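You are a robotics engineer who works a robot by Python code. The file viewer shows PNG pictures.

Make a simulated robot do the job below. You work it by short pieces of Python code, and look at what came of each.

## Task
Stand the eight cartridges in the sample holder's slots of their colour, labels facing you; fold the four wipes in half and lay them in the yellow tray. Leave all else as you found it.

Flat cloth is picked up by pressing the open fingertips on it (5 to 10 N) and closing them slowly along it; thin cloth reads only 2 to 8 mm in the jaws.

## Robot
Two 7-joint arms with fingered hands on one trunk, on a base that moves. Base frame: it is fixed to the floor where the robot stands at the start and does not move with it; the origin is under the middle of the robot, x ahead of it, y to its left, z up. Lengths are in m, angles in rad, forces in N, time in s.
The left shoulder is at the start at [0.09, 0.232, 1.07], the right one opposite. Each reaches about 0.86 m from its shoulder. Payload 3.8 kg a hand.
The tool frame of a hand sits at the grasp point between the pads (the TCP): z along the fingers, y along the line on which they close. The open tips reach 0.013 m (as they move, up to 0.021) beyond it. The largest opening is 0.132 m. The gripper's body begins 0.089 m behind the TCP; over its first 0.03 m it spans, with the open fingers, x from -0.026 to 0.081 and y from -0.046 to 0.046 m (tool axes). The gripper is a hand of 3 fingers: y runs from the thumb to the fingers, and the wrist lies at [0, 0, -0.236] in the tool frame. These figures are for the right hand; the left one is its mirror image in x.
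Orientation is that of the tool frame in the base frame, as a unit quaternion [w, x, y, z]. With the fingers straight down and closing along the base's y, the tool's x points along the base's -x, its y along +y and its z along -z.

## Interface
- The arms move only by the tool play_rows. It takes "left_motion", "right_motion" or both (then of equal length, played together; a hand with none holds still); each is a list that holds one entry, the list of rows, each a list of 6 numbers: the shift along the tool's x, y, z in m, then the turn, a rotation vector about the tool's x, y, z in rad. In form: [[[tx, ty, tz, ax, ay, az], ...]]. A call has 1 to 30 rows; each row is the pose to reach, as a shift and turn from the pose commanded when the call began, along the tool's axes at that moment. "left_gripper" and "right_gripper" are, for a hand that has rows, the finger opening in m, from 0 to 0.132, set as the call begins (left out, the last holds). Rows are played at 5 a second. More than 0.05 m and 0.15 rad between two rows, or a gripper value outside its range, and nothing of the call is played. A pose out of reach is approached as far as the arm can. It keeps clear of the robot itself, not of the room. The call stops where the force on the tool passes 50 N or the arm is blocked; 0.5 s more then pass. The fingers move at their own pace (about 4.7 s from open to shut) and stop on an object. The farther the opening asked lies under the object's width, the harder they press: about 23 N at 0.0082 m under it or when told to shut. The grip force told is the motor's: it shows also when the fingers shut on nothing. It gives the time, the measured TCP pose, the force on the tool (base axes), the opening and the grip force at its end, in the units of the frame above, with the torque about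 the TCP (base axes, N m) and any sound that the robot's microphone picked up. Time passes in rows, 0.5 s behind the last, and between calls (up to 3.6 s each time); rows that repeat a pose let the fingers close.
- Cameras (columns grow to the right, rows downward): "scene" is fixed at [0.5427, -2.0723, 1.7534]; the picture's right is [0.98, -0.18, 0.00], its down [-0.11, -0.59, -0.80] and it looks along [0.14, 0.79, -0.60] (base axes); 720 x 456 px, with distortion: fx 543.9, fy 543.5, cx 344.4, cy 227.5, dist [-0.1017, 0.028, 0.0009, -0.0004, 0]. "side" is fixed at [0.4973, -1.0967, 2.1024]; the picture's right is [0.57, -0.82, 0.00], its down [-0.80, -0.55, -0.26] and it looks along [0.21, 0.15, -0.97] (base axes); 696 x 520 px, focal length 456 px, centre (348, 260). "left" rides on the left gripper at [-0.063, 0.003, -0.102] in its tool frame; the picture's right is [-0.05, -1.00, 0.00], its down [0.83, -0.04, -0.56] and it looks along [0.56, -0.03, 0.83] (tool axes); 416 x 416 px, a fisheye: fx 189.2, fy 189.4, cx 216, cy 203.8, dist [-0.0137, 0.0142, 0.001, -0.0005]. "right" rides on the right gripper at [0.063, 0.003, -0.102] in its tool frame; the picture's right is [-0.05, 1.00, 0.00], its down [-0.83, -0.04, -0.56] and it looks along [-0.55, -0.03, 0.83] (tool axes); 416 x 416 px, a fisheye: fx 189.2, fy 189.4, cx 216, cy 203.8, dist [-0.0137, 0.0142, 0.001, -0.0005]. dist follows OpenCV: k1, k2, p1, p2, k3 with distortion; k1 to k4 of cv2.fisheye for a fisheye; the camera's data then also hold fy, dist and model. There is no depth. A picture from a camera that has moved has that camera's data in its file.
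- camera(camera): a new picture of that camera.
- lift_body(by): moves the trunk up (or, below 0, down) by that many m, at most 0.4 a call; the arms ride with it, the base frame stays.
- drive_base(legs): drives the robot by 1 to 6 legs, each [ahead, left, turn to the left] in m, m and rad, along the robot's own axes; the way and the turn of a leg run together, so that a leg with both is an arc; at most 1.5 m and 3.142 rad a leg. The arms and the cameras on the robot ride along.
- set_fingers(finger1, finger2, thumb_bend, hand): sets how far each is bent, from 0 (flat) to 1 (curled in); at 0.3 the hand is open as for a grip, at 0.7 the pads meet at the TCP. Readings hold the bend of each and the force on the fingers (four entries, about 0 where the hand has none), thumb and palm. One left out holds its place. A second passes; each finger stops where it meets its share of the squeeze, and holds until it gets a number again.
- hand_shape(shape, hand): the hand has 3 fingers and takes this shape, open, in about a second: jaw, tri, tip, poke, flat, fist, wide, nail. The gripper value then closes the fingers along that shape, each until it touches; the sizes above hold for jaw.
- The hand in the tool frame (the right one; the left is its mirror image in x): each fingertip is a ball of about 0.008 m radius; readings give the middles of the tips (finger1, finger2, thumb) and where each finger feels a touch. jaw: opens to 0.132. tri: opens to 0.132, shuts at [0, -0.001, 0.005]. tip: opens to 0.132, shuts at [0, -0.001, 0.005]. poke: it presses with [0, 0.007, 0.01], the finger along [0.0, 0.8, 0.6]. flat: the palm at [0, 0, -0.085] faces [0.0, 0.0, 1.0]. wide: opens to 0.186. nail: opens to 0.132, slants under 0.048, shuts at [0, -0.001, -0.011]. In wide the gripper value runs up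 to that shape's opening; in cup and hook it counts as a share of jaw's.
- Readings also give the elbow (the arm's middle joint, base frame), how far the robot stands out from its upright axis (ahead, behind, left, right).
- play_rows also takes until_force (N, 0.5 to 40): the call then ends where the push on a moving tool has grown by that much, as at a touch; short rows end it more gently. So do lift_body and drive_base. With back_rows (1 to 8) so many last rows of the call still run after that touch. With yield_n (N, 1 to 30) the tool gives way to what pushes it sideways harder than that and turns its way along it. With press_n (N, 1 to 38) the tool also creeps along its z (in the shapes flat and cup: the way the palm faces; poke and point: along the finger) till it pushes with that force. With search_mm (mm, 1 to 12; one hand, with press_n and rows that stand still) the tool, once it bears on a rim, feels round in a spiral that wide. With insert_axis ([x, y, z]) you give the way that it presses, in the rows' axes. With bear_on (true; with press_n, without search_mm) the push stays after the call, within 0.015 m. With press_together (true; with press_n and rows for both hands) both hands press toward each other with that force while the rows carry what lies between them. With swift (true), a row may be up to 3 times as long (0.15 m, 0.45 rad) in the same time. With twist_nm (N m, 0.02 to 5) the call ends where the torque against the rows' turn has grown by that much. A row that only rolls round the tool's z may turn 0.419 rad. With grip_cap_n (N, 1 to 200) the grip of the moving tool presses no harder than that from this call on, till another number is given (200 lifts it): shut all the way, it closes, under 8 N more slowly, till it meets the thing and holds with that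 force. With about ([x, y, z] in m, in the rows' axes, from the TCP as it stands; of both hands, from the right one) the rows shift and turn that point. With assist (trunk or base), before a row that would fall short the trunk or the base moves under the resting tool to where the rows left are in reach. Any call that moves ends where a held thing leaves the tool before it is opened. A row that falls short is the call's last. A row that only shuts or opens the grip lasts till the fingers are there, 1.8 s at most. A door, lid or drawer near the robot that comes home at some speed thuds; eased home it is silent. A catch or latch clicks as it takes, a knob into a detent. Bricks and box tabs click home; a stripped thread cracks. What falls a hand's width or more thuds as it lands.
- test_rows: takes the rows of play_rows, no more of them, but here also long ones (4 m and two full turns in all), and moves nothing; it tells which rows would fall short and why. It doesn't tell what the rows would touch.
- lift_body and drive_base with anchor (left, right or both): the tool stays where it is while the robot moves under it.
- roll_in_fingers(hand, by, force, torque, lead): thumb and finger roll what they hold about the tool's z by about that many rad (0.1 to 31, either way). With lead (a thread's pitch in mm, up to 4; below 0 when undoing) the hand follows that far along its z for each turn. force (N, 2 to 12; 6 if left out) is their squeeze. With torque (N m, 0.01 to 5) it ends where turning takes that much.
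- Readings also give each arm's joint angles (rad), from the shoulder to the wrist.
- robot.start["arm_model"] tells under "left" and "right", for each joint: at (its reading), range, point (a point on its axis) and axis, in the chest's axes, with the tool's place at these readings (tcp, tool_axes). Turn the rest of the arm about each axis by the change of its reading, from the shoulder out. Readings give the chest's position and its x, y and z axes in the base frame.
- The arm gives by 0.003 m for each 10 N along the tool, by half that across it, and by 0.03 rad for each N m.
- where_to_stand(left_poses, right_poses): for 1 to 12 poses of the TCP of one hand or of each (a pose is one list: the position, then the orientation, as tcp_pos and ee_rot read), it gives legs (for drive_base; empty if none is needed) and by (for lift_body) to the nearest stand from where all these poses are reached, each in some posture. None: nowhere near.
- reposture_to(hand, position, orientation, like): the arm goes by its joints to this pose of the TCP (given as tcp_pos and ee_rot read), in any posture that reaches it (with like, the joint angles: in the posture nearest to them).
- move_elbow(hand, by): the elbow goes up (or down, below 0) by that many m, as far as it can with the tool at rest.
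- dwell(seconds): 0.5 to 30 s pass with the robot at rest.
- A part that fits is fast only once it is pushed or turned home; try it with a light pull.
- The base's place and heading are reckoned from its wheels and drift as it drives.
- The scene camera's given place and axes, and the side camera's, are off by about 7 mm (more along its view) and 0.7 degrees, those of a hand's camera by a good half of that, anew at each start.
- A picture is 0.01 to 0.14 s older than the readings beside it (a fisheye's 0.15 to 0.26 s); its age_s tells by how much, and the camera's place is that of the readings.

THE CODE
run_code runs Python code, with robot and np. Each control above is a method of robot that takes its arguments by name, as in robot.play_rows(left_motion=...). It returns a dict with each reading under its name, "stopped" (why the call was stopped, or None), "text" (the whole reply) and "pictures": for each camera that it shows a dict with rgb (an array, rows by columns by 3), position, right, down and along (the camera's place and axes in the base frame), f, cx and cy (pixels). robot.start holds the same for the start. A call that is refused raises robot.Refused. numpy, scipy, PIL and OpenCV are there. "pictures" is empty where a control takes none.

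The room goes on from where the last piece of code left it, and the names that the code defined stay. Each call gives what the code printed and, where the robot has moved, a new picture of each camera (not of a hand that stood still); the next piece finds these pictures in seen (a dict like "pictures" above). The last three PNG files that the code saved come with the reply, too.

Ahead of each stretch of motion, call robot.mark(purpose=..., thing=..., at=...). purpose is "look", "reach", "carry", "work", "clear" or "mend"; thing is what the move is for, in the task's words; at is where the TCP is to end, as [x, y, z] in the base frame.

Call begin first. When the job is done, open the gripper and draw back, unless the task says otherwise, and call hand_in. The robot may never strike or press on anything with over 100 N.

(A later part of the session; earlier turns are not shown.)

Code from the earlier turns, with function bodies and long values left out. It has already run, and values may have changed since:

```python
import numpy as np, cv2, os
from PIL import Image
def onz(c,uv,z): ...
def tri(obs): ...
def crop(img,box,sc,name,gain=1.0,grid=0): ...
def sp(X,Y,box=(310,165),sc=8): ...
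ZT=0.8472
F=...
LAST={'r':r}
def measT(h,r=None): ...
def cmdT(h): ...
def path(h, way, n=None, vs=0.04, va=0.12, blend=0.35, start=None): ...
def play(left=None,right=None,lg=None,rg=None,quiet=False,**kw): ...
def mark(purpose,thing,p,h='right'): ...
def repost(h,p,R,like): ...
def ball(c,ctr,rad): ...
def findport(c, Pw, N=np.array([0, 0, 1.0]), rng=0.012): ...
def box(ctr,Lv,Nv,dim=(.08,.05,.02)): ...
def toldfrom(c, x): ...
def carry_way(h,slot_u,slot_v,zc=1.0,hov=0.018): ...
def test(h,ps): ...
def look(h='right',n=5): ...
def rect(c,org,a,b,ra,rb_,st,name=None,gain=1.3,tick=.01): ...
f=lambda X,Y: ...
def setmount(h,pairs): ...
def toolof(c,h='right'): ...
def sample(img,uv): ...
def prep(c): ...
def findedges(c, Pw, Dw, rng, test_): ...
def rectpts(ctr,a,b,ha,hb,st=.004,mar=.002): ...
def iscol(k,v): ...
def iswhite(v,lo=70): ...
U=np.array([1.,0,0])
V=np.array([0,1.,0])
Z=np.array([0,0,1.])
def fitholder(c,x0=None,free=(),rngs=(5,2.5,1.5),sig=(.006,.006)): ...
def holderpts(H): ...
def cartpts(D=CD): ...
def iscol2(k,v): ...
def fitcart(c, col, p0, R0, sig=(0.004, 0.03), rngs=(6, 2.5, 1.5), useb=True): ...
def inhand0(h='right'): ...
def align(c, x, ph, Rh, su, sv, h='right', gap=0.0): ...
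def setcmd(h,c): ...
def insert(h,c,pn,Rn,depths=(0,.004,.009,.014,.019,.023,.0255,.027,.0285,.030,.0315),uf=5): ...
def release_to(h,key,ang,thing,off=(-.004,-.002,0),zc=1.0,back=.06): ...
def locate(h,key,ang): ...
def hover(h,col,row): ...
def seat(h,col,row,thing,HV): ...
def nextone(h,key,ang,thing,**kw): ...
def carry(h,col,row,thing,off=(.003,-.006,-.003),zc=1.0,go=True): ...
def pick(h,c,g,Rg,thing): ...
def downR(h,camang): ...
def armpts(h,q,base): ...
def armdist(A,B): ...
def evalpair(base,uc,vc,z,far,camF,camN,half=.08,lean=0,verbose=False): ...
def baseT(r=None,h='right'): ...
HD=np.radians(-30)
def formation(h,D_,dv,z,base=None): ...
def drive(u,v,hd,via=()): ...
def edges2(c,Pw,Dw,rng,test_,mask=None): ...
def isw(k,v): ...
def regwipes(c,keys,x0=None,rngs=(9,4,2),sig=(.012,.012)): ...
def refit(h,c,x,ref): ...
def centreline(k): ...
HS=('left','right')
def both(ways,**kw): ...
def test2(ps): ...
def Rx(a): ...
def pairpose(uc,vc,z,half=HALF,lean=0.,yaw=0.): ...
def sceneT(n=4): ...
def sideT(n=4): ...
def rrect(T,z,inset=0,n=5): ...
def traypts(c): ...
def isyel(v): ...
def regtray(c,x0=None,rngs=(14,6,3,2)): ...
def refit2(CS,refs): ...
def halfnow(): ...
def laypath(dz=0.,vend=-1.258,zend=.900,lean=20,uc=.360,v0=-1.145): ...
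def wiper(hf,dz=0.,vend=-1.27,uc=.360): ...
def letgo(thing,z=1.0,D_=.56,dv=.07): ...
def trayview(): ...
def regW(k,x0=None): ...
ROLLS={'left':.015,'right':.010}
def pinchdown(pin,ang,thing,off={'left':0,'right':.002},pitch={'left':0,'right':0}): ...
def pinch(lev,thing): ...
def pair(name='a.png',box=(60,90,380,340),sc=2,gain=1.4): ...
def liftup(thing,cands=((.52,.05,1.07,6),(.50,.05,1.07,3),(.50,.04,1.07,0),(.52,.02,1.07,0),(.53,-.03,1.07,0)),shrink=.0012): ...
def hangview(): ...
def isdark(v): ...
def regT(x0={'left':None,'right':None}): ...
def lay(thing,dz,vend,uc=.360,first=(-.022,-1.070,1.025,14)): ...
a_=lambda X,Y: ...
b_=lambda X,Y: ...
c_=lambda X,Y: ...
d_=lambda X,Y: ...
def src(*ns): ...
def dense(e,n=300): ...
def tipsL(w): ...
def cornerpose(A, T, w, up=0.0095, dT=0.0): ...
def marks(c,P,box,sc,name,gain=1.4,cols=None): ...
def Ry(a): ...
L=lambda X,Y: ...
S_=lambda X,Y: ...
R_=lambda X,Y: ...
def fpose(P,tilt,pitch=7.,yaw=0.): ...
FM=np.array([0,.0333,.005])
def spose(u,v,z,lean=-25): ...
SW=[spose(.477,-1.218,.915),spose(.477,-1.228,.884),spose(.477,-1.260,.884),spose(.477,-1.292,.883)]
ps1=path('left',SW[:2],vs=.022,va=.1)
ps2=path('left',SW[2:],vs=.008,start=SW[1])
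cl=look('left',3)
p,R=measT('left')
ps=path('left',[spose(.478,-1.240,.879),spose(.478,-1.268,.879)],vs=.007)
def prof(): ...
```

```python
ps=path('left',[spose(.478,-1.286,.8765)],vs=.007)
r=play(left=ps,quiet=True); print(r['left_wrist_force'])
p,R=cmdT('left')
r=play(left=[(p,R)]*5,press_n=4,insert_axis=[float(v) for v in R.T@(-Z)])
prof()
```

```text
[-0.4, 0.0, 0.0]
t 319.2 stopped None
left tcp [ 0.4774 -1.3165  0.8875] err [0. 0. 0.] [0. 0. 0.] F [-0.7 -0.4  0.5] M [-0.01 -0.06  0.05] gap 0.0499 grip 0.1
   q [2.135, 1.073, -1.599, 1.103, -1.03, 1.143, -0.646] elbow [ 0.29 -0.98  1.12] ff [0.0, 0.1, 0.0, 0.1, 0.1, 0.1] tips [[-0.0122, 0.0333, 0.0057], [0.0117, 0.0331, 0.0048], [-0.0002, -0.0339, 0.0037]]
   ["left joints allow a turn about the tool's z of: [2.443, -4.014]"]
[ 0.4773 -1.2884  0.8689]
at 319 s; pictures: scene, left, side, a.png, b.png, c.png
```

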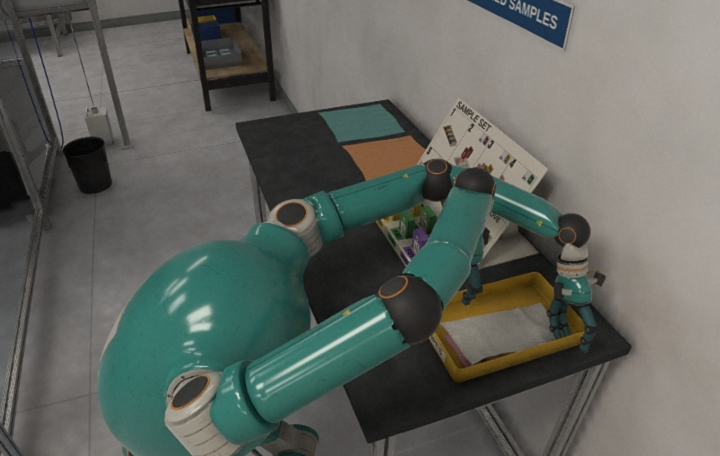

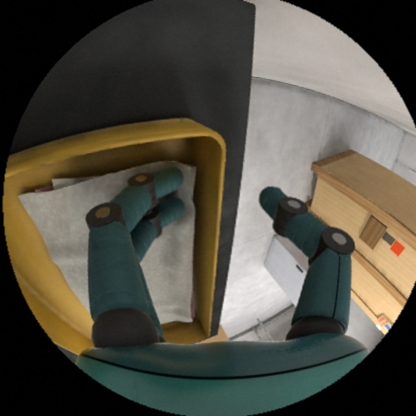

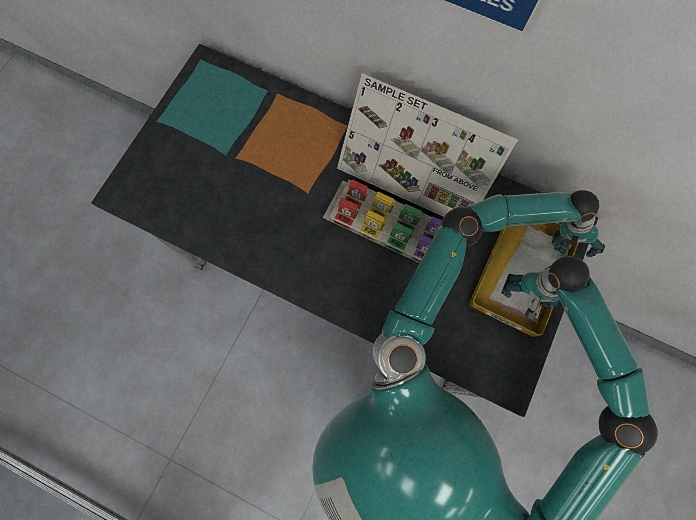

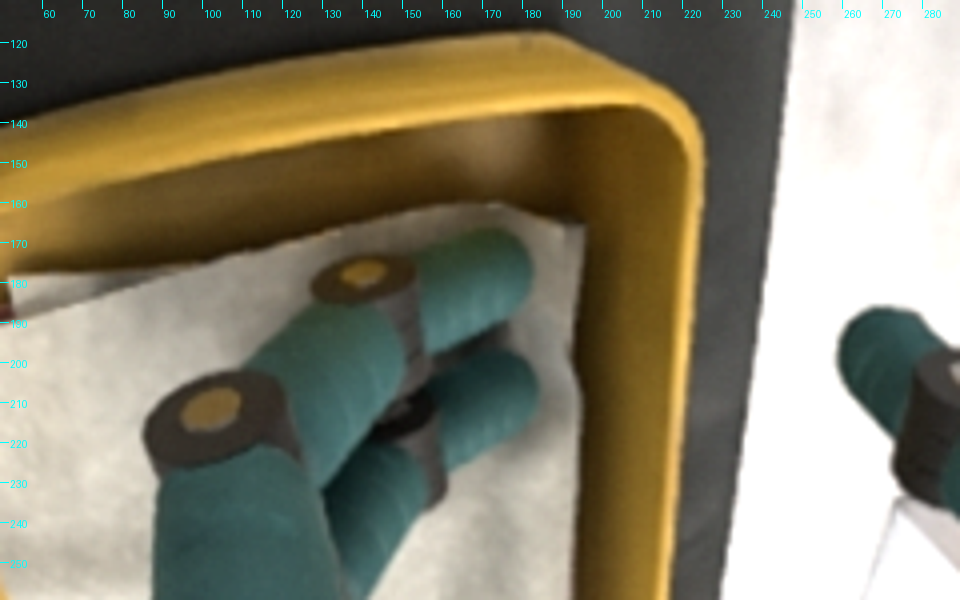

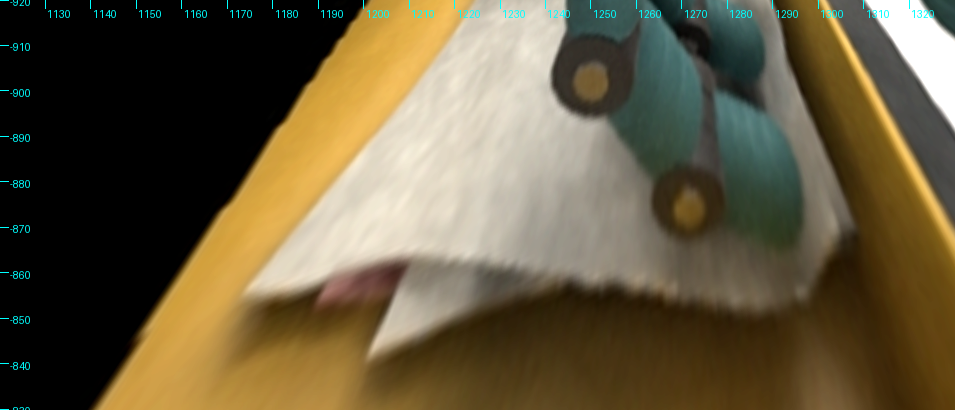

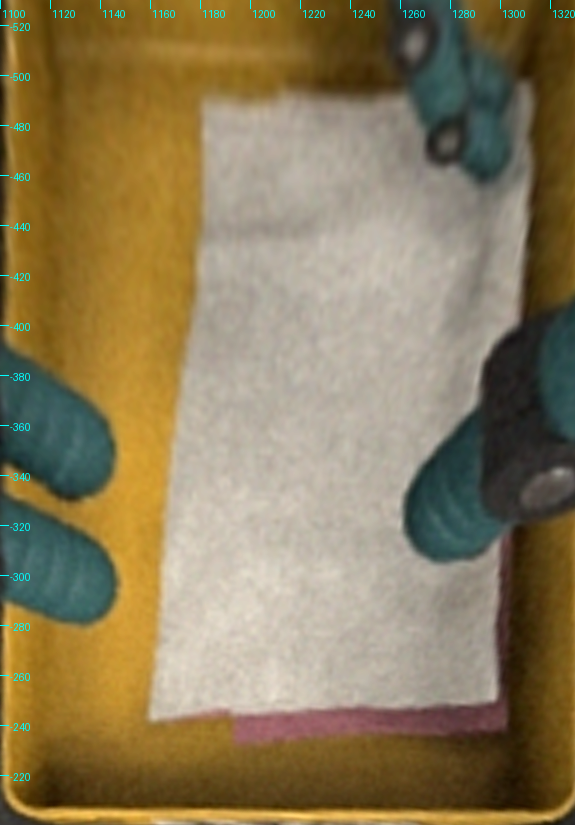

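```python
p,R=cmdT('left')
r=play(left=[(p,R)]*4,press_n=5,insert_axis=[float(v) for v in R.T@(-Z)])
p,R=cmdT('left'); fp=formation('left',.56,.07,1.004,baseT())
ps=path('left',[(p+[0,0,.05],R),fp],vs=.022,va=.12,blend=.5)
t=test('left',ps); print(len(ps))
if 'every row' in t['text']:
    mark('clear','white wipe',fp[0],'left'); r=play(left=ps)
    trayview()
    cS=sceneT(2); crop(cS['rgb'],(430,265,600,385),6,'b.png',1.5)
```

```text
t 320.6 stopped None
left tcp [ 0.4776 -1.316   0.8852] err [0. 0. 0.] [0. 0. 0.] F [-0.6 -0.   4.5] M [ 0.11 -0.07  0.06] gap 0.0502 grip 0.1
   q [2.129, 1.073, -1.599, 1.103, -1.033, 1.138, -0.648] elbow [ 0.29 -0.98  1.11] ff [0.1, 0.0, 0.0, 0.0, 0.1, 0.1] tips [[-0.0126, 0.032, 0.0053], [0.0118, 0.0316, 0.0051], [-0.0002, -0.0339, 0.0037]]
   ["left joints allow a turn about the tool's z of: [2.443, -4.014]"]
every row is in reach
left fingertips at the last pose, as now bent (base frame): [[1.052, -1.283, 0.999], [1.028, -1.286, 0.999], [1.048, -1.349, 1.0]]
11
t 323.3 stopped None
left tcp [ 0.4134 -1.2024  1.0012] err [ 0.001   0.0002 -0.0028] [-0.002  0.002 -0.003] F [-0.4 -0.7  0. ] M [ 0.11 -0.06  0.01] gap 0.0506 grip 0.0
   q [2.464, 1.21, -1.703, 1.337, -1.147, 1.665, -0.435] elbow [ 0.27 -0.95  1.2 ] ff [0.0, 0.0, 0.1, 0.0, 0.0, 0.0] tips [[-0.0122, 0.0323, 0.0053], [0.0118, 0.0327, 0.0051], [-0.0002, -0.0339, 0.0037]]
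   ["left joints allow a turn about the tool's z of: [2.618, -3.665]"]
at 323 s; pictures: scene, left, side, c.png, b.png
```

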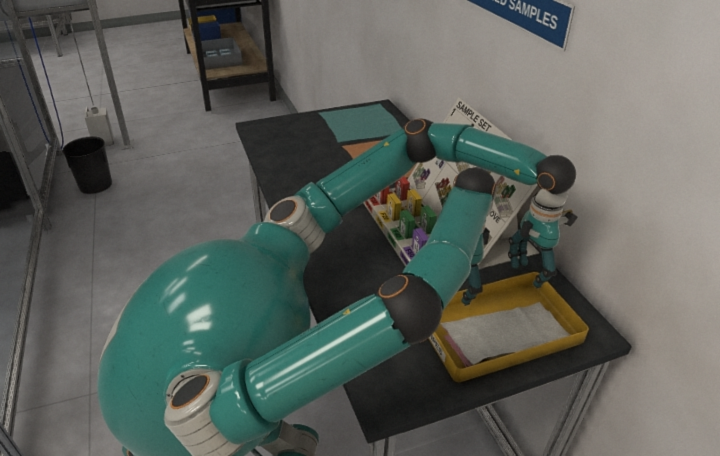

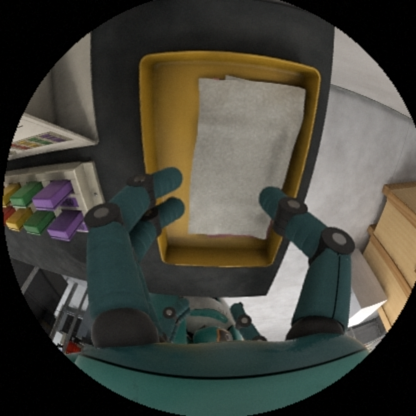

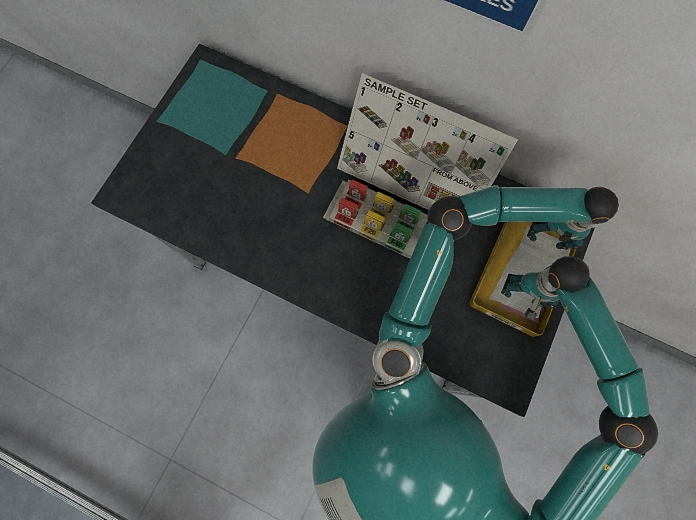

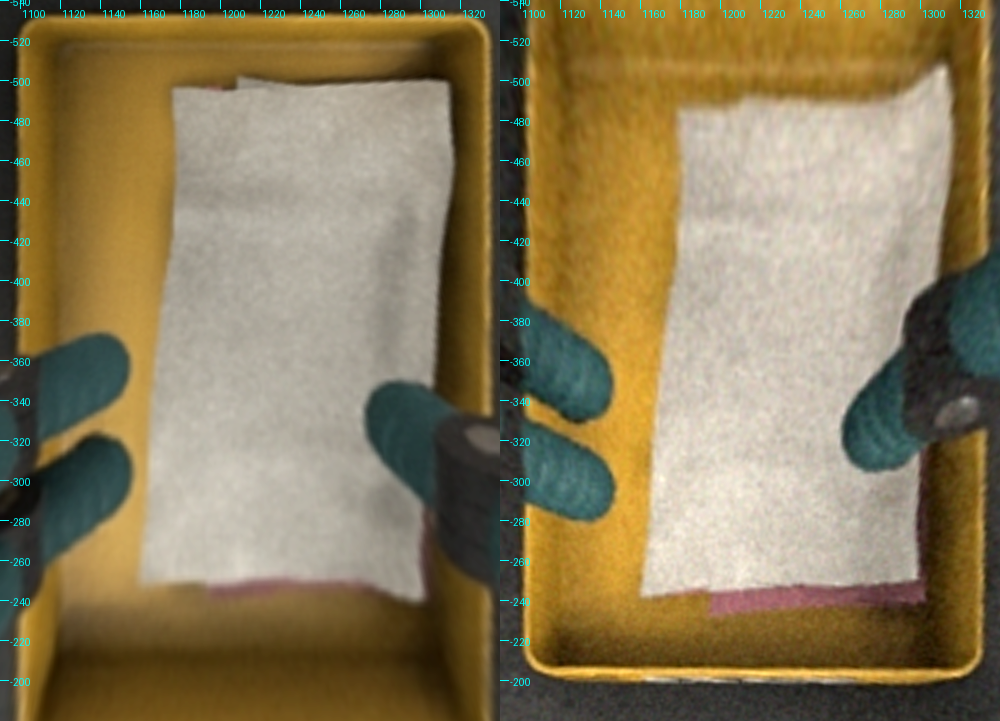

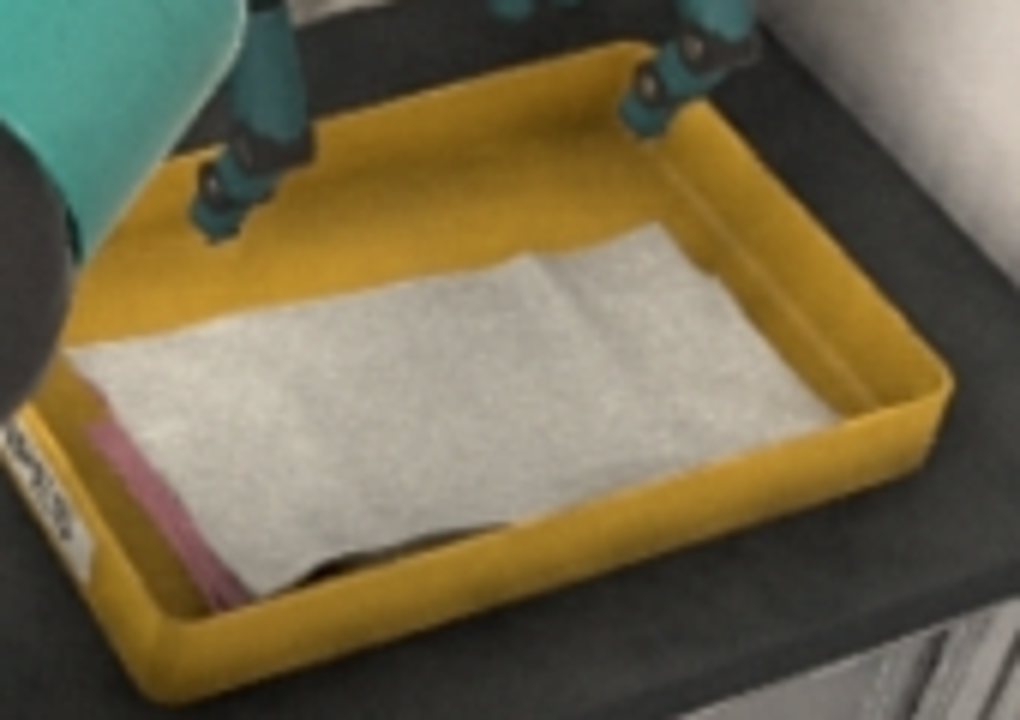

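```python
WLEFT='to'
pinO,angO=centreline('o'); pinT,angT=centreline('t'); print(pinO,angO,pinT,angT)
for b in [(-.20,-.365,-26),(-.20,-.38,-26),(-.21,-.365,-24),(-.215,-.38,-22),(-.19,-.365,-28),(-.205,-.40,-22),(-.205,-.42,-20)]:
    print(b,evalpair(np.array([b[0],b[1],np.radians(b[2])]),.437,-.434,.865,'left',0,180,.085,0))
print(HD)
```

```text
{'left': array([ 0.527 , -0.4459,  0.8665]), 'right': array([ 0.357 , -0.4378,  0.8625])} -2.713265510909152 {'left': array([ 0.5277, -0.1637,  0.8665]), 'right': array([ 0.3577, -0.1569,  0.8625])} -2.3034320379451785
(-0.2, -0.365, -26) ([0.6, 0.49], 0.113)
(-0.2, -0.38, -26) ([0.61, 0.44], 0.114)
(-0.21, -0.365, -24) ([0.58, 0.51], 0.099)
(-0.215, -0.38, -22) ([0.53, 0.51], 0.09)
(-0.19, -0.365, -28) ([0.62, 0.46], 0.123)
(-0.205, -0.4, -22) ([0.58, 0.49], 0.101)
(-0.205, -0.42, -20) ([0.58, 0.49], 0.097)
-0.5235987755982988
at 323 s; pictures: none, as the robot has not moved
```

```python
mark('reach','orange wipe',pinO['left'],'left')
r=drive(-.197,-.358,np.radians(-26),via=[(-.237,-.52,HD)])
pin,ang=regW('o')
```

```text
legs [[-0.31, 0.529, -0.001], [-0.041, 0.162, 0.07]]
t 330.5 stopped None
left tcp [ 0.4544 -0.3848  1.0013] err [0. 0. 0.] [0. 0. 0.] F [-0.5 -0.2 -0.1] M [ 0.05 -0.08  0.01] gap 0.0506 grip 0.1
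   q [2.464, 1.211, -1.703, 1.339, -1.147, 1.665, -0.435] elbow [ 0.29 -0.14  1.2 ] ff [0.0, 0.1, 0.0, 0.0, 0.0, 0.1] tips [[-0.0122, 0.0323, 0.0053], [0.0118, 0.0327, 0.0051], [-0.0002, -0.0339, 0.0037]]
right tcp [ 0.284  -0.3956  1.0005] err [0. 0. 0.] [0. 0. 0.] F [0.1 0.3 0.2] M [-0.04  0.02  0.  ] gap 0.0508 grip 0.0
   q [2.611, 0.258, -1.501, 1.068, -1.033, 1.602, 2.402] elbow [ 0.08 -0.61  1.21] ff [0.0, 0.0, 0.0, 0.1, 0.0, 0.0] tips [[0.012, 0.0328, 0.0051], [-0.012, 0.0332, 0.0045], [-0.0001, -0.0344, 0.0044]]
base [-0.1907 -0.36   -0.4572]
left [ 0.013   0.0054 -0.004   0.0018  0.0064 -0.0144] 132 0.15
right [ 0.0156  0.0088  0.0029 -0.0031  0.0026 -0.0056] 144 0.13
{'left': array([ 0.4654, -0.3782,  1.0013]), 'right': array([ 0.2991, -0.3877,  1.0005])} [-0.1752 -0.3474 -0.4673] {'left': array([ 0.527 , -0.4459,  0.8665]), 'right': array([ 0.357 , -0.4378,  0.8625])} -2.713265510909152
at 330 s; pictures: scene, right, left, side, a.png, b.png
```

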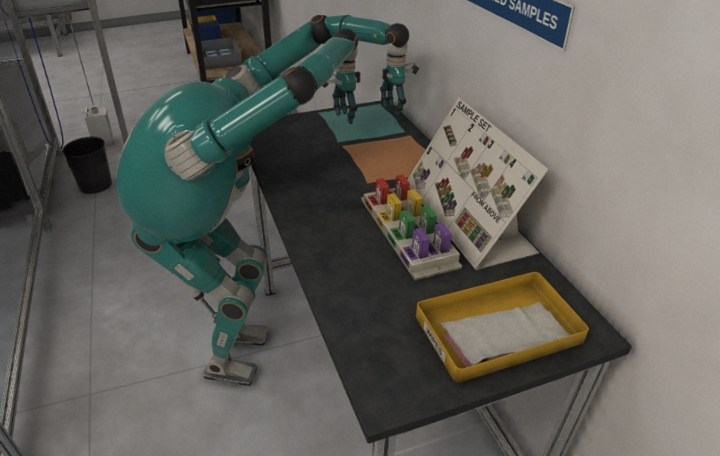

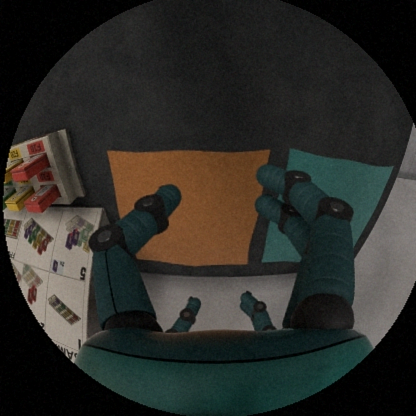

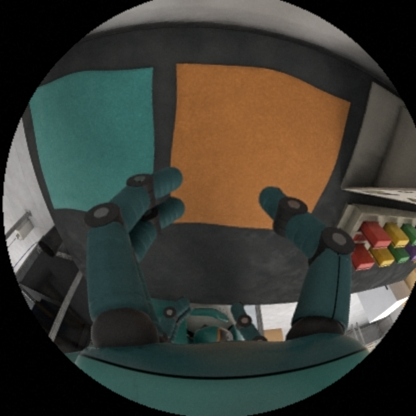

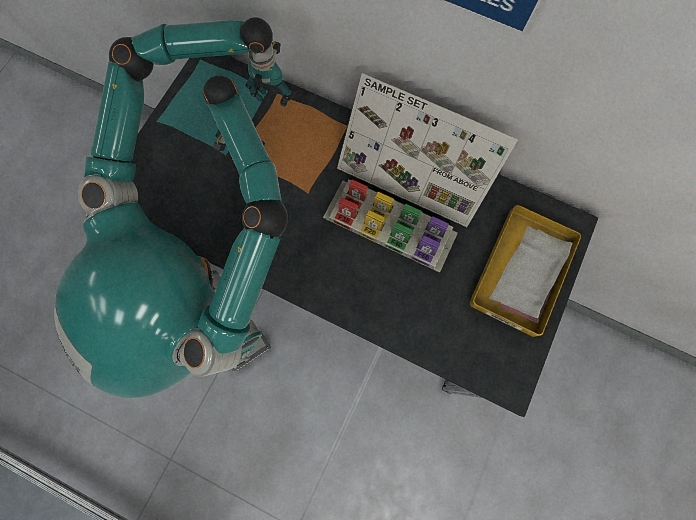

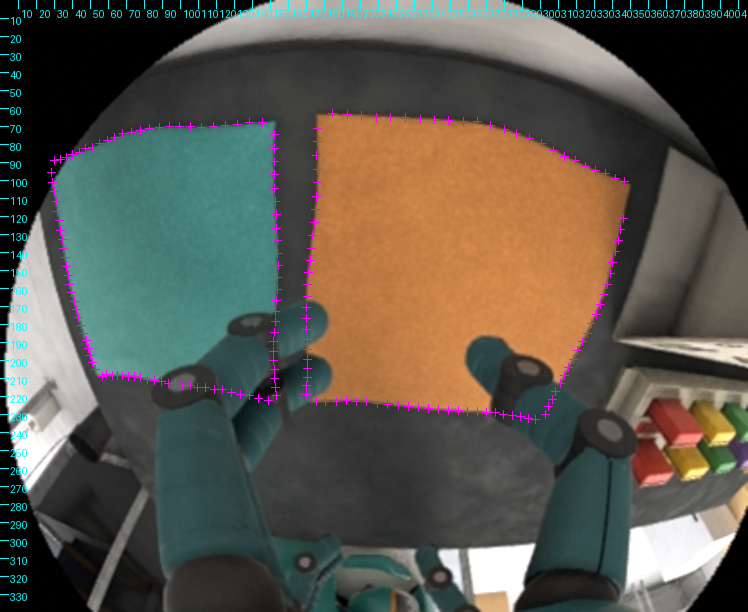

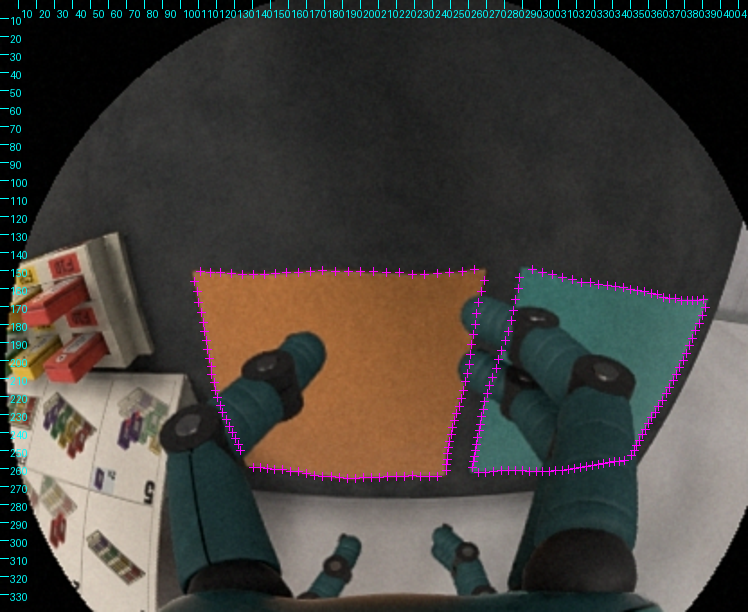

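```python
cS=sceneT(3); cs=sideT(3)
crop(cS['rgb'],(170,110,330,300),5,'a.png',2.0,grid=20)
crop(cs['rgb'],(90,170,300,390),4.5,'b.png',2.0,grid=20)
r=LAST['r']; print([l for l in r['text'].split('\n') if l.startswith(('trunk','stands','chest','robot'))])
print(F['right'].t(r['chest position']) if 'chest position' in r else [k for k in r.keys()])
print(onz(cs,[[92,203],[525,416]],ZT))
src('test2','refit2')
```

```text
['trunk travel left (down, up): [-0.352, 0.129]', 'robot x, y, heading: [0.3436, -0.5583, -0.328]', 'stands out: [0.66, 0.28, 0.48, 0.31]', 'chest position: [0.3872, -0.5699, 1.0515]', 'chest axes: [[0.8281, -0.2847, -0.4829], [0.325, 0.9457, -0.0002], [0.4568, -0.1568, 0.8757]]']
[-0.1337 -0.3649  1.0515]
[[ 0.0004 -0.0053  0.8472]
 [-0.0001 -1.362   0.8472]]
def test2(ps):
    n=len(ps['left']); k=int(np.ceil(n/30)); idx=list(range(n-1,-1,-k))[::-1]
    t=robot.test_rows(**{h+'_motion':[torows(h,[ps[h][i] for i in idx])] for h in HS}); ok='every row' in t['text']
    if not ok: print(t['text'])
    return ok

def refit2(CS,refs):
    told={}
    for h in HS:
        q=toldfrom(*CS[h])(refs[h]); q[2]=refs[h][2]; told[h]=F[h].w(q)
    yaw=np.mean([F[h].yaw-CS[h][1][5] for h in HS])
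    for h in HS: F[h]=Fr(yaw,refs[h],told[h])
at 330 s; pictures: a.png, b.png
```

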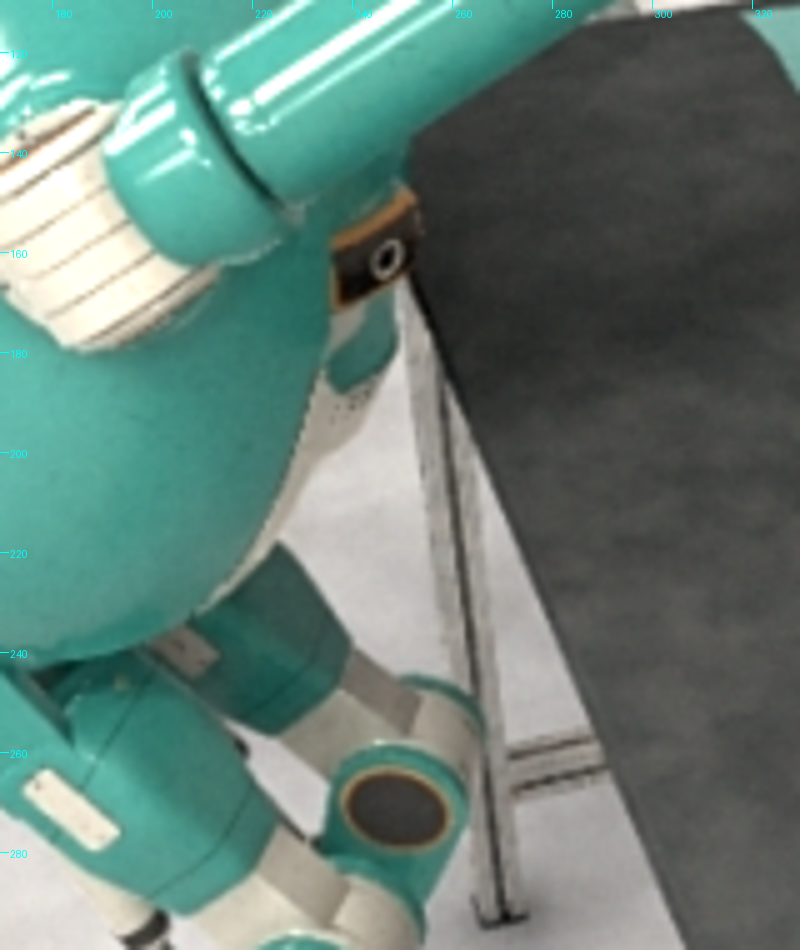

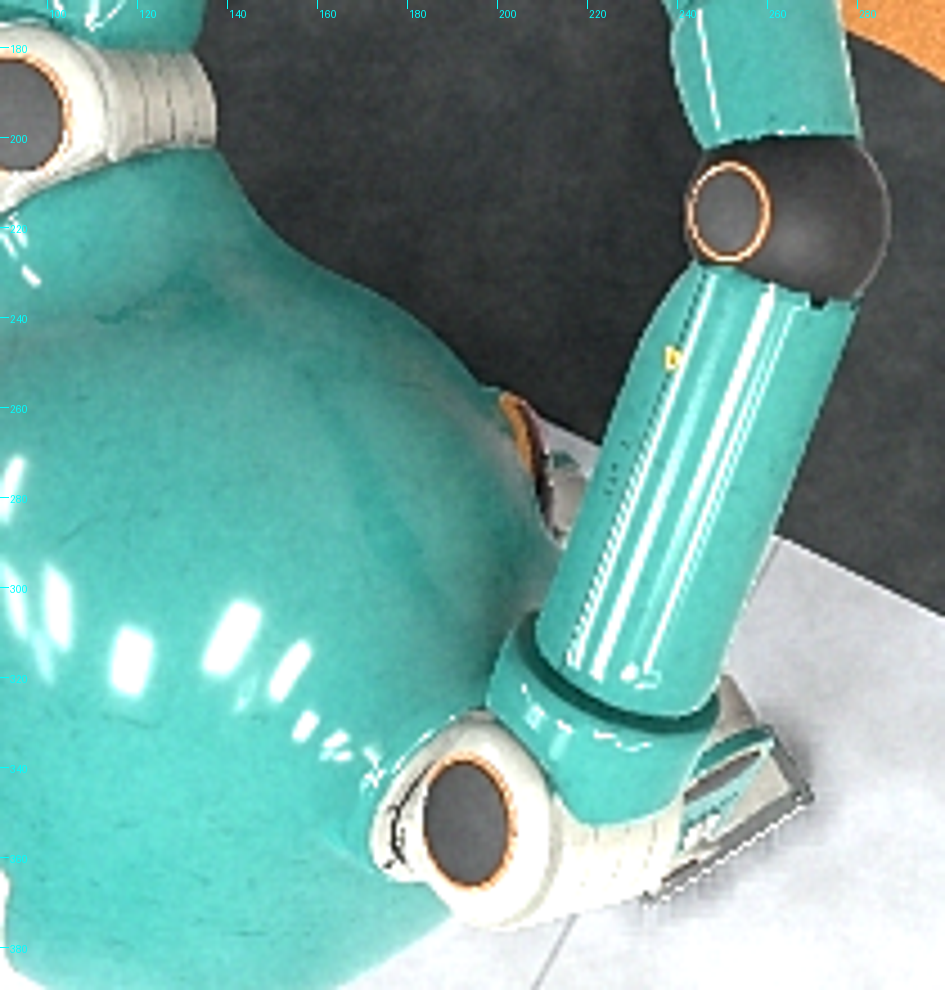

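```python
print(tri([(cS,sp(408,190,(170,110),5)),(cs,sp(505,395,(90,170),4.5))]))
ROLLS['left']=.011
pin2={h:pin[h]+[-.003,0,0] for h in HS}
lev=pinchdown(pin2,ang,'orange wipe',off={'left':.006,'right':.007})
r=LAST['r']; print([l for l in r['text'].split('\n') if l.startswith(('trunk','chest p'))]); print({h:r.get(h+'_touch') for h in HS})
pair();
```

```text
(array([-0.0125, -0.4266,  0.9616]), [array([0.3, 0. ]), array([-0.2,  0.2])])
t 334.0 stopped None
left tcp [ 0.5239 -0.4396  0.8649] err [0. 0. 0.] [0. 0. 0.] F [ 0.8 -0.   7.9] M [-0.09 -0.1   0.04] gap 0.0504 grip 0.1
   q [2.189, 0.927, -1.696, 0.99, -1.229, 1.471, -0.656] elbow [ 0.33 -0.21  1.12] ff [0.0, 0.1, 0.1, 0.0, 1.6, 0.0] tips [[-0.0122, 0.0323, 0.0053], [0.0118, 0.0327, 0.0051], [-0.0002, -0.0339, 0.0037]]
right tcp [ 0.3542 -0.4304  0.8609] err [0. 0. 0.] [0. 0. 0.] F [0.4 0.  8.6] M [-0.25  0.    0.03] gap 0.0504 grip 0.1
   q [2.37, 0.201, -1.635, 0.97, -1.166, 1.414, 2.363] elbow [ 0.12 -0.61  1.13] ff [0.0, 0.0, 0.0, 0.0, 0.0, 0.1] tips [[0.012, 0.0328, 0.0051], [-0.012, 0.0332, 0.0045], [-0.0001, -0.0344, 0.0044]]
   ["left joints allow a turn about the tool's z of: [2.269, -3.84]", "right joints allow a turn about the tool's z of: [0.698, -5.411]"]
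lever {'left': -0.012, 'right': -0.0293}
['trunk travel left (down, up): [-0.352, 0.129]', 'chest position: [0.3862, -0.5699, 1.0513]']
{'left': [None, None, [-0.0009, -0.0376, 0.014]], 'right': None}
at 334 s; pictures: scene, right, left, side, a.png
```

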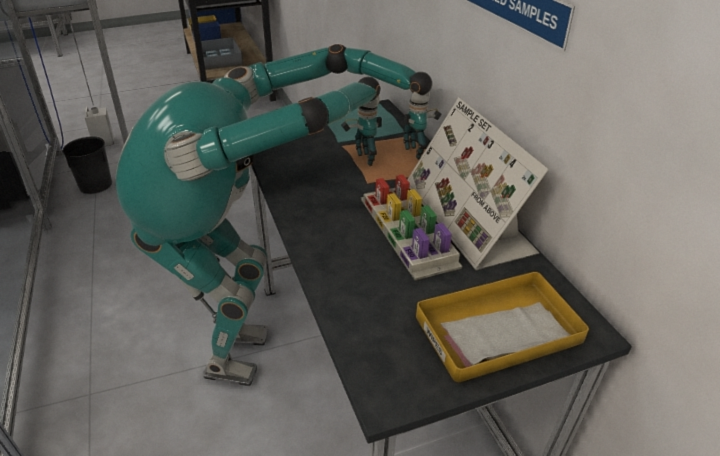

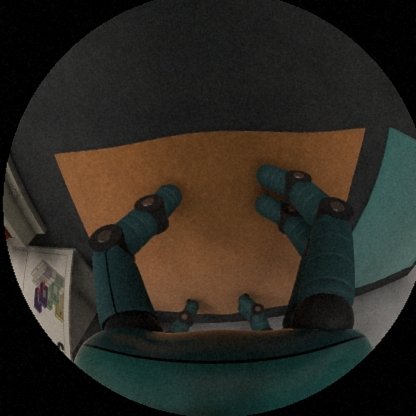

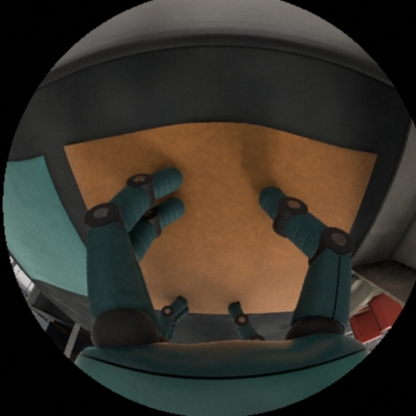

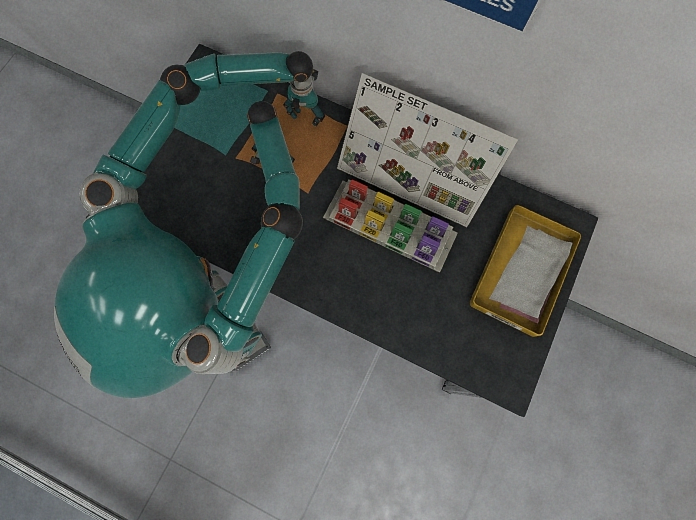

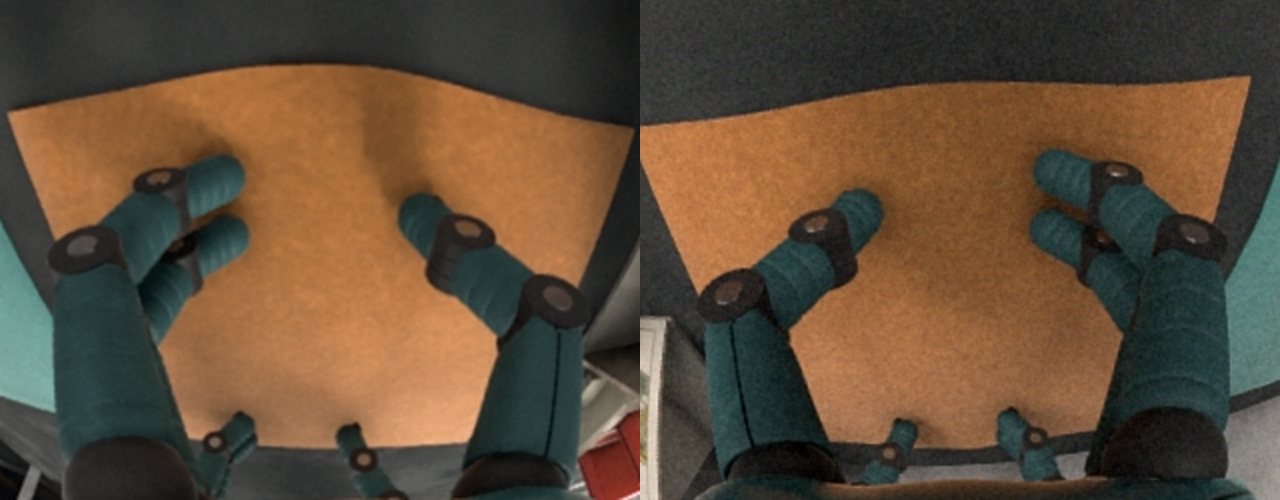

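```python
q=robot.camera(camera='left')
for h in HS: print(h,q.get(h+'_wrist_force'),q.get(h+'_ft_torque'),q.get(h+'_finger forces'),q.get(h+'_tcp_pos'),LAST['r'][h+'_tcp_pos'])
print(LAST['r']['text'])
```

```text
left None None None None [1.0463, -0.5524, 0.8679]
right None None None None [0.8794, -0.567, 0.8609]
t: 334.0
left_tcp_pos: [1.0463, -0.5524, 0.8679]
left_ee_rot: [0.001, -0.046, 0.999, 0.004]
left_wrist_force: [0.8, 0.1, 7.9]
left_mean force: [0.3, -0.24, 3.49]
left_ft_torque: [-0.08, -0.11, 0.04]
left_finger_gap: 0.0504
left_gripper_force: 0.1
left_shape: jaw
left_bend: [0.55, 0.55, 0.55]
left_finger forces: [0.0, 0.1, 0.1, 0.0, 1.6, 0.0]
left_fingertips: [[-0.0122, 0.0323, 0.0053], [0.0118, 0.0327, 0.0051], [-0.0002, -0.0339, 0.0037]]
left_touch: [-, -, [-0.0009, -0.0376, 0.014]]
left_joint angles: [2.189, 0.927, -1.696, 0.99, -1.229, 1.471, -0.656]
left_elbow: [0.825, -0.356, 1.1249]
right_tcp_pos: [0.8794, -0.567, 0.8609]
right_ee_rot: [0.001, -0.047, 0.999, 0.003]
right_wrist_force: [0.4, 0.1, 8.6]
right_mean force: [0.15, 0.1, 3.59]
right_ft_torque: [-0.25, -0.03, 0.03]
right_finger_gap: 0.0504
right_gripper_force: 0.1
right_shape: jaw
right_bend: [0.55, 0.55, 0.55]
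right_finger forces: [0.0, 0.0, 0.0, 0.0, 0.0, 0.1]
right_fingertips: [[0.012, 0.0328, 0.0051], [-0.012, 0.0332, 0.0045], [-0.0001, -0.0344, 0.0044]]
right_joint angles: [2.37, 0.201, -1.635, 0.97, -1.166, 1.414, 2.363]
right_elbow: [0.671, -0.781, 1.13]
left joints allow a turn about the tool's z of: [2.269, -3.84]
right joints allow a turn about the tool's z of: [0.698, -5.411]
trunk travel left (down, up): [-0.352, 0.129]
robot x, y, heading: [0.3436, -0.5581, -0.328]
stands out: [0.75, 0.28, 0.42, 0.31]
chest position: [0.3862, -0.5699, 1.0513]
chest axes: [[0.8286, -0.2847, -0.4821], [0.325, 0.9457, 0.0002], [0.4558, -0.1569, 0.8761]]
at 334 s; pictures: none, as the robot has not moved
```

```python
def close1(adjr,thing,w=.012,n=8,f=6.5):
    mark('work',thing,cmdT('left')[0],'left')
    r=play(**{h:[(cmdT(h)[0],Rx(adjr[h])@cmdT(h)[1])]*n for h in HS},press_n=f,lg=w,rg=w)
    print({h:round(float((F[h].R.T@r[h+'_ft_torque'])[0]/max(r[h+'_wrist_force'][2],1)),4) for h in HS}); return r
r=close1({'left':-.006,'right':-.010},'orange wipe')
pair();
```

```text
t 336.1 stopped None
left tcp [ 0.5236 -0.44    0.8633] err [0. 0. 0.] [0. 0. 0.] F [0.5 0.3 8.7] M [ 0.1  -0.14  0.  ] gap 0.0092 grip 2.2
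   q [2.187, 0.932, -1.696, 1.0, -1.232, 1.461, -0.649] elbow [ 0.33 -0.21  1.12] ff [0.0, 0.0, 0.1, 0.0, 0.0, 0.1] tips [[-0.0121, 0.0085, 0.0031], [0.0115, 0.0085, 0.0027], [-0.0004, -0.0076, 0.0021]]
right tcp [ 0.3541 -0.4313  0.8588] err [0. 0. 0.] [0. 0. 0.] F [ 0.3 -0.9  9. ] M [-0.08  0.    0.  ] gap 0.0059 grip 1.6
   q [2.367, 0.195, -1.639, 0.963, -1.166, 1.417, 2.363] elbow [ 0.12 -0.61  1.13] ff [0.1, 0.1, 0.0, 0.0, 0.0, 0.0] tips [[0.0114, 0.0063, 0.0029], [-0.0124, 0.0062, 0.0033], [-0.0007, -0.007, 0.0021]]
   ["left joints allow a turn about the tool's z of: [2.269, -3.84]", "right joints allow a turn about the tool's z of: [0.698, -5.411]"]
{'left': 0.0117, 'right': -0.009}
at 336 s; pictures: scene, right, left, side, a.png
```

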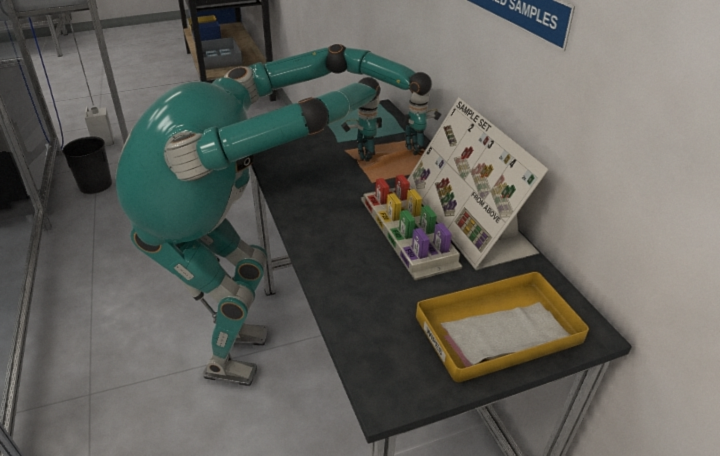

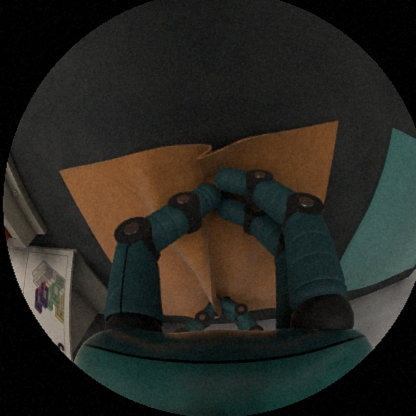

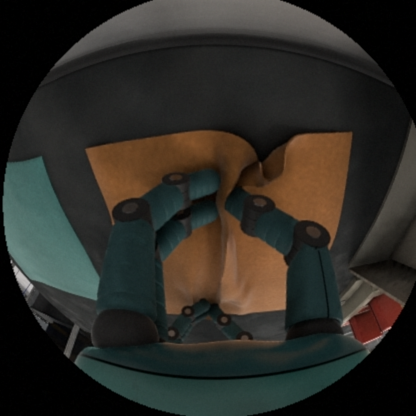

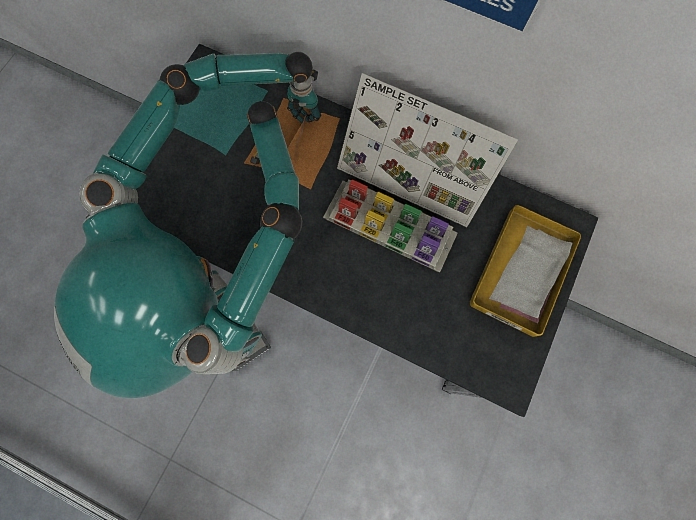

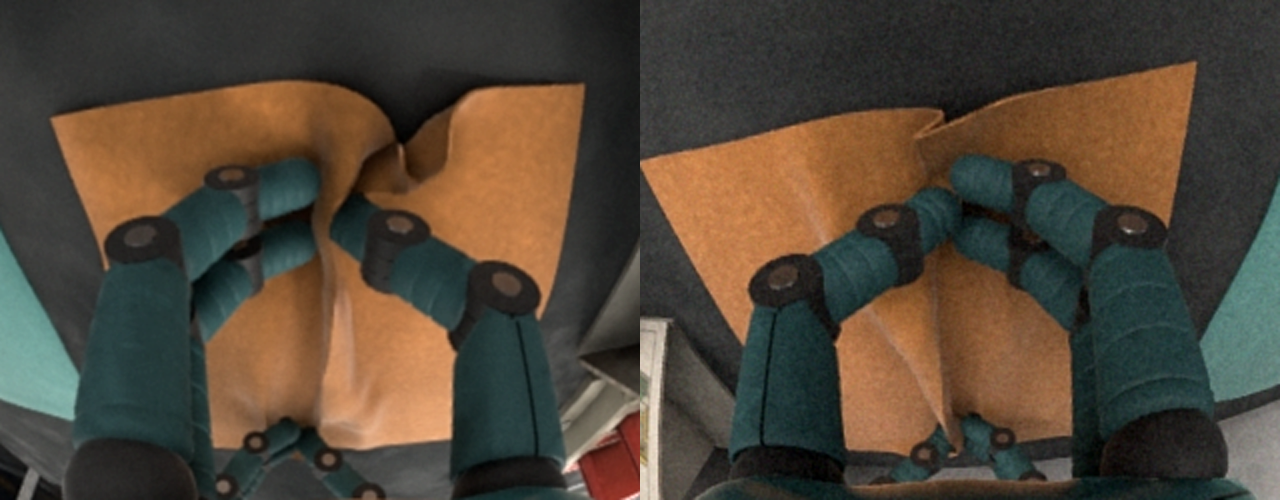

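```python
cr=look('right',4); cl=look('left',4); cS=sceneT(3); cs=sideT(3)
crop(cr['rgb'],(140,120,290,330),5,'a.png',2.2,grid=10)
crop(cl['rgb'],(160,110,320,335),4.6,'b.png',1.7,grid=10)
Image.fromarray(np.concatenate([cv2.resize(np.clip(cS['rgb'][125:195,335:445]*1.8,0,255).astype(np.uint8),None,fx=7,fy=7,interpolation=cv2.INTER_CUBIC),cv2.resize(np.clip(cs['rgb'][90:200,240:350]*1.8,0,255).astype(np.uint8),None,fx=7,fy=7,interpolation=cv2.INTER_CUBIC)],0)).save('c.png')
```

```text
at 336 s; pictures: a.png, b.png, c.png
```

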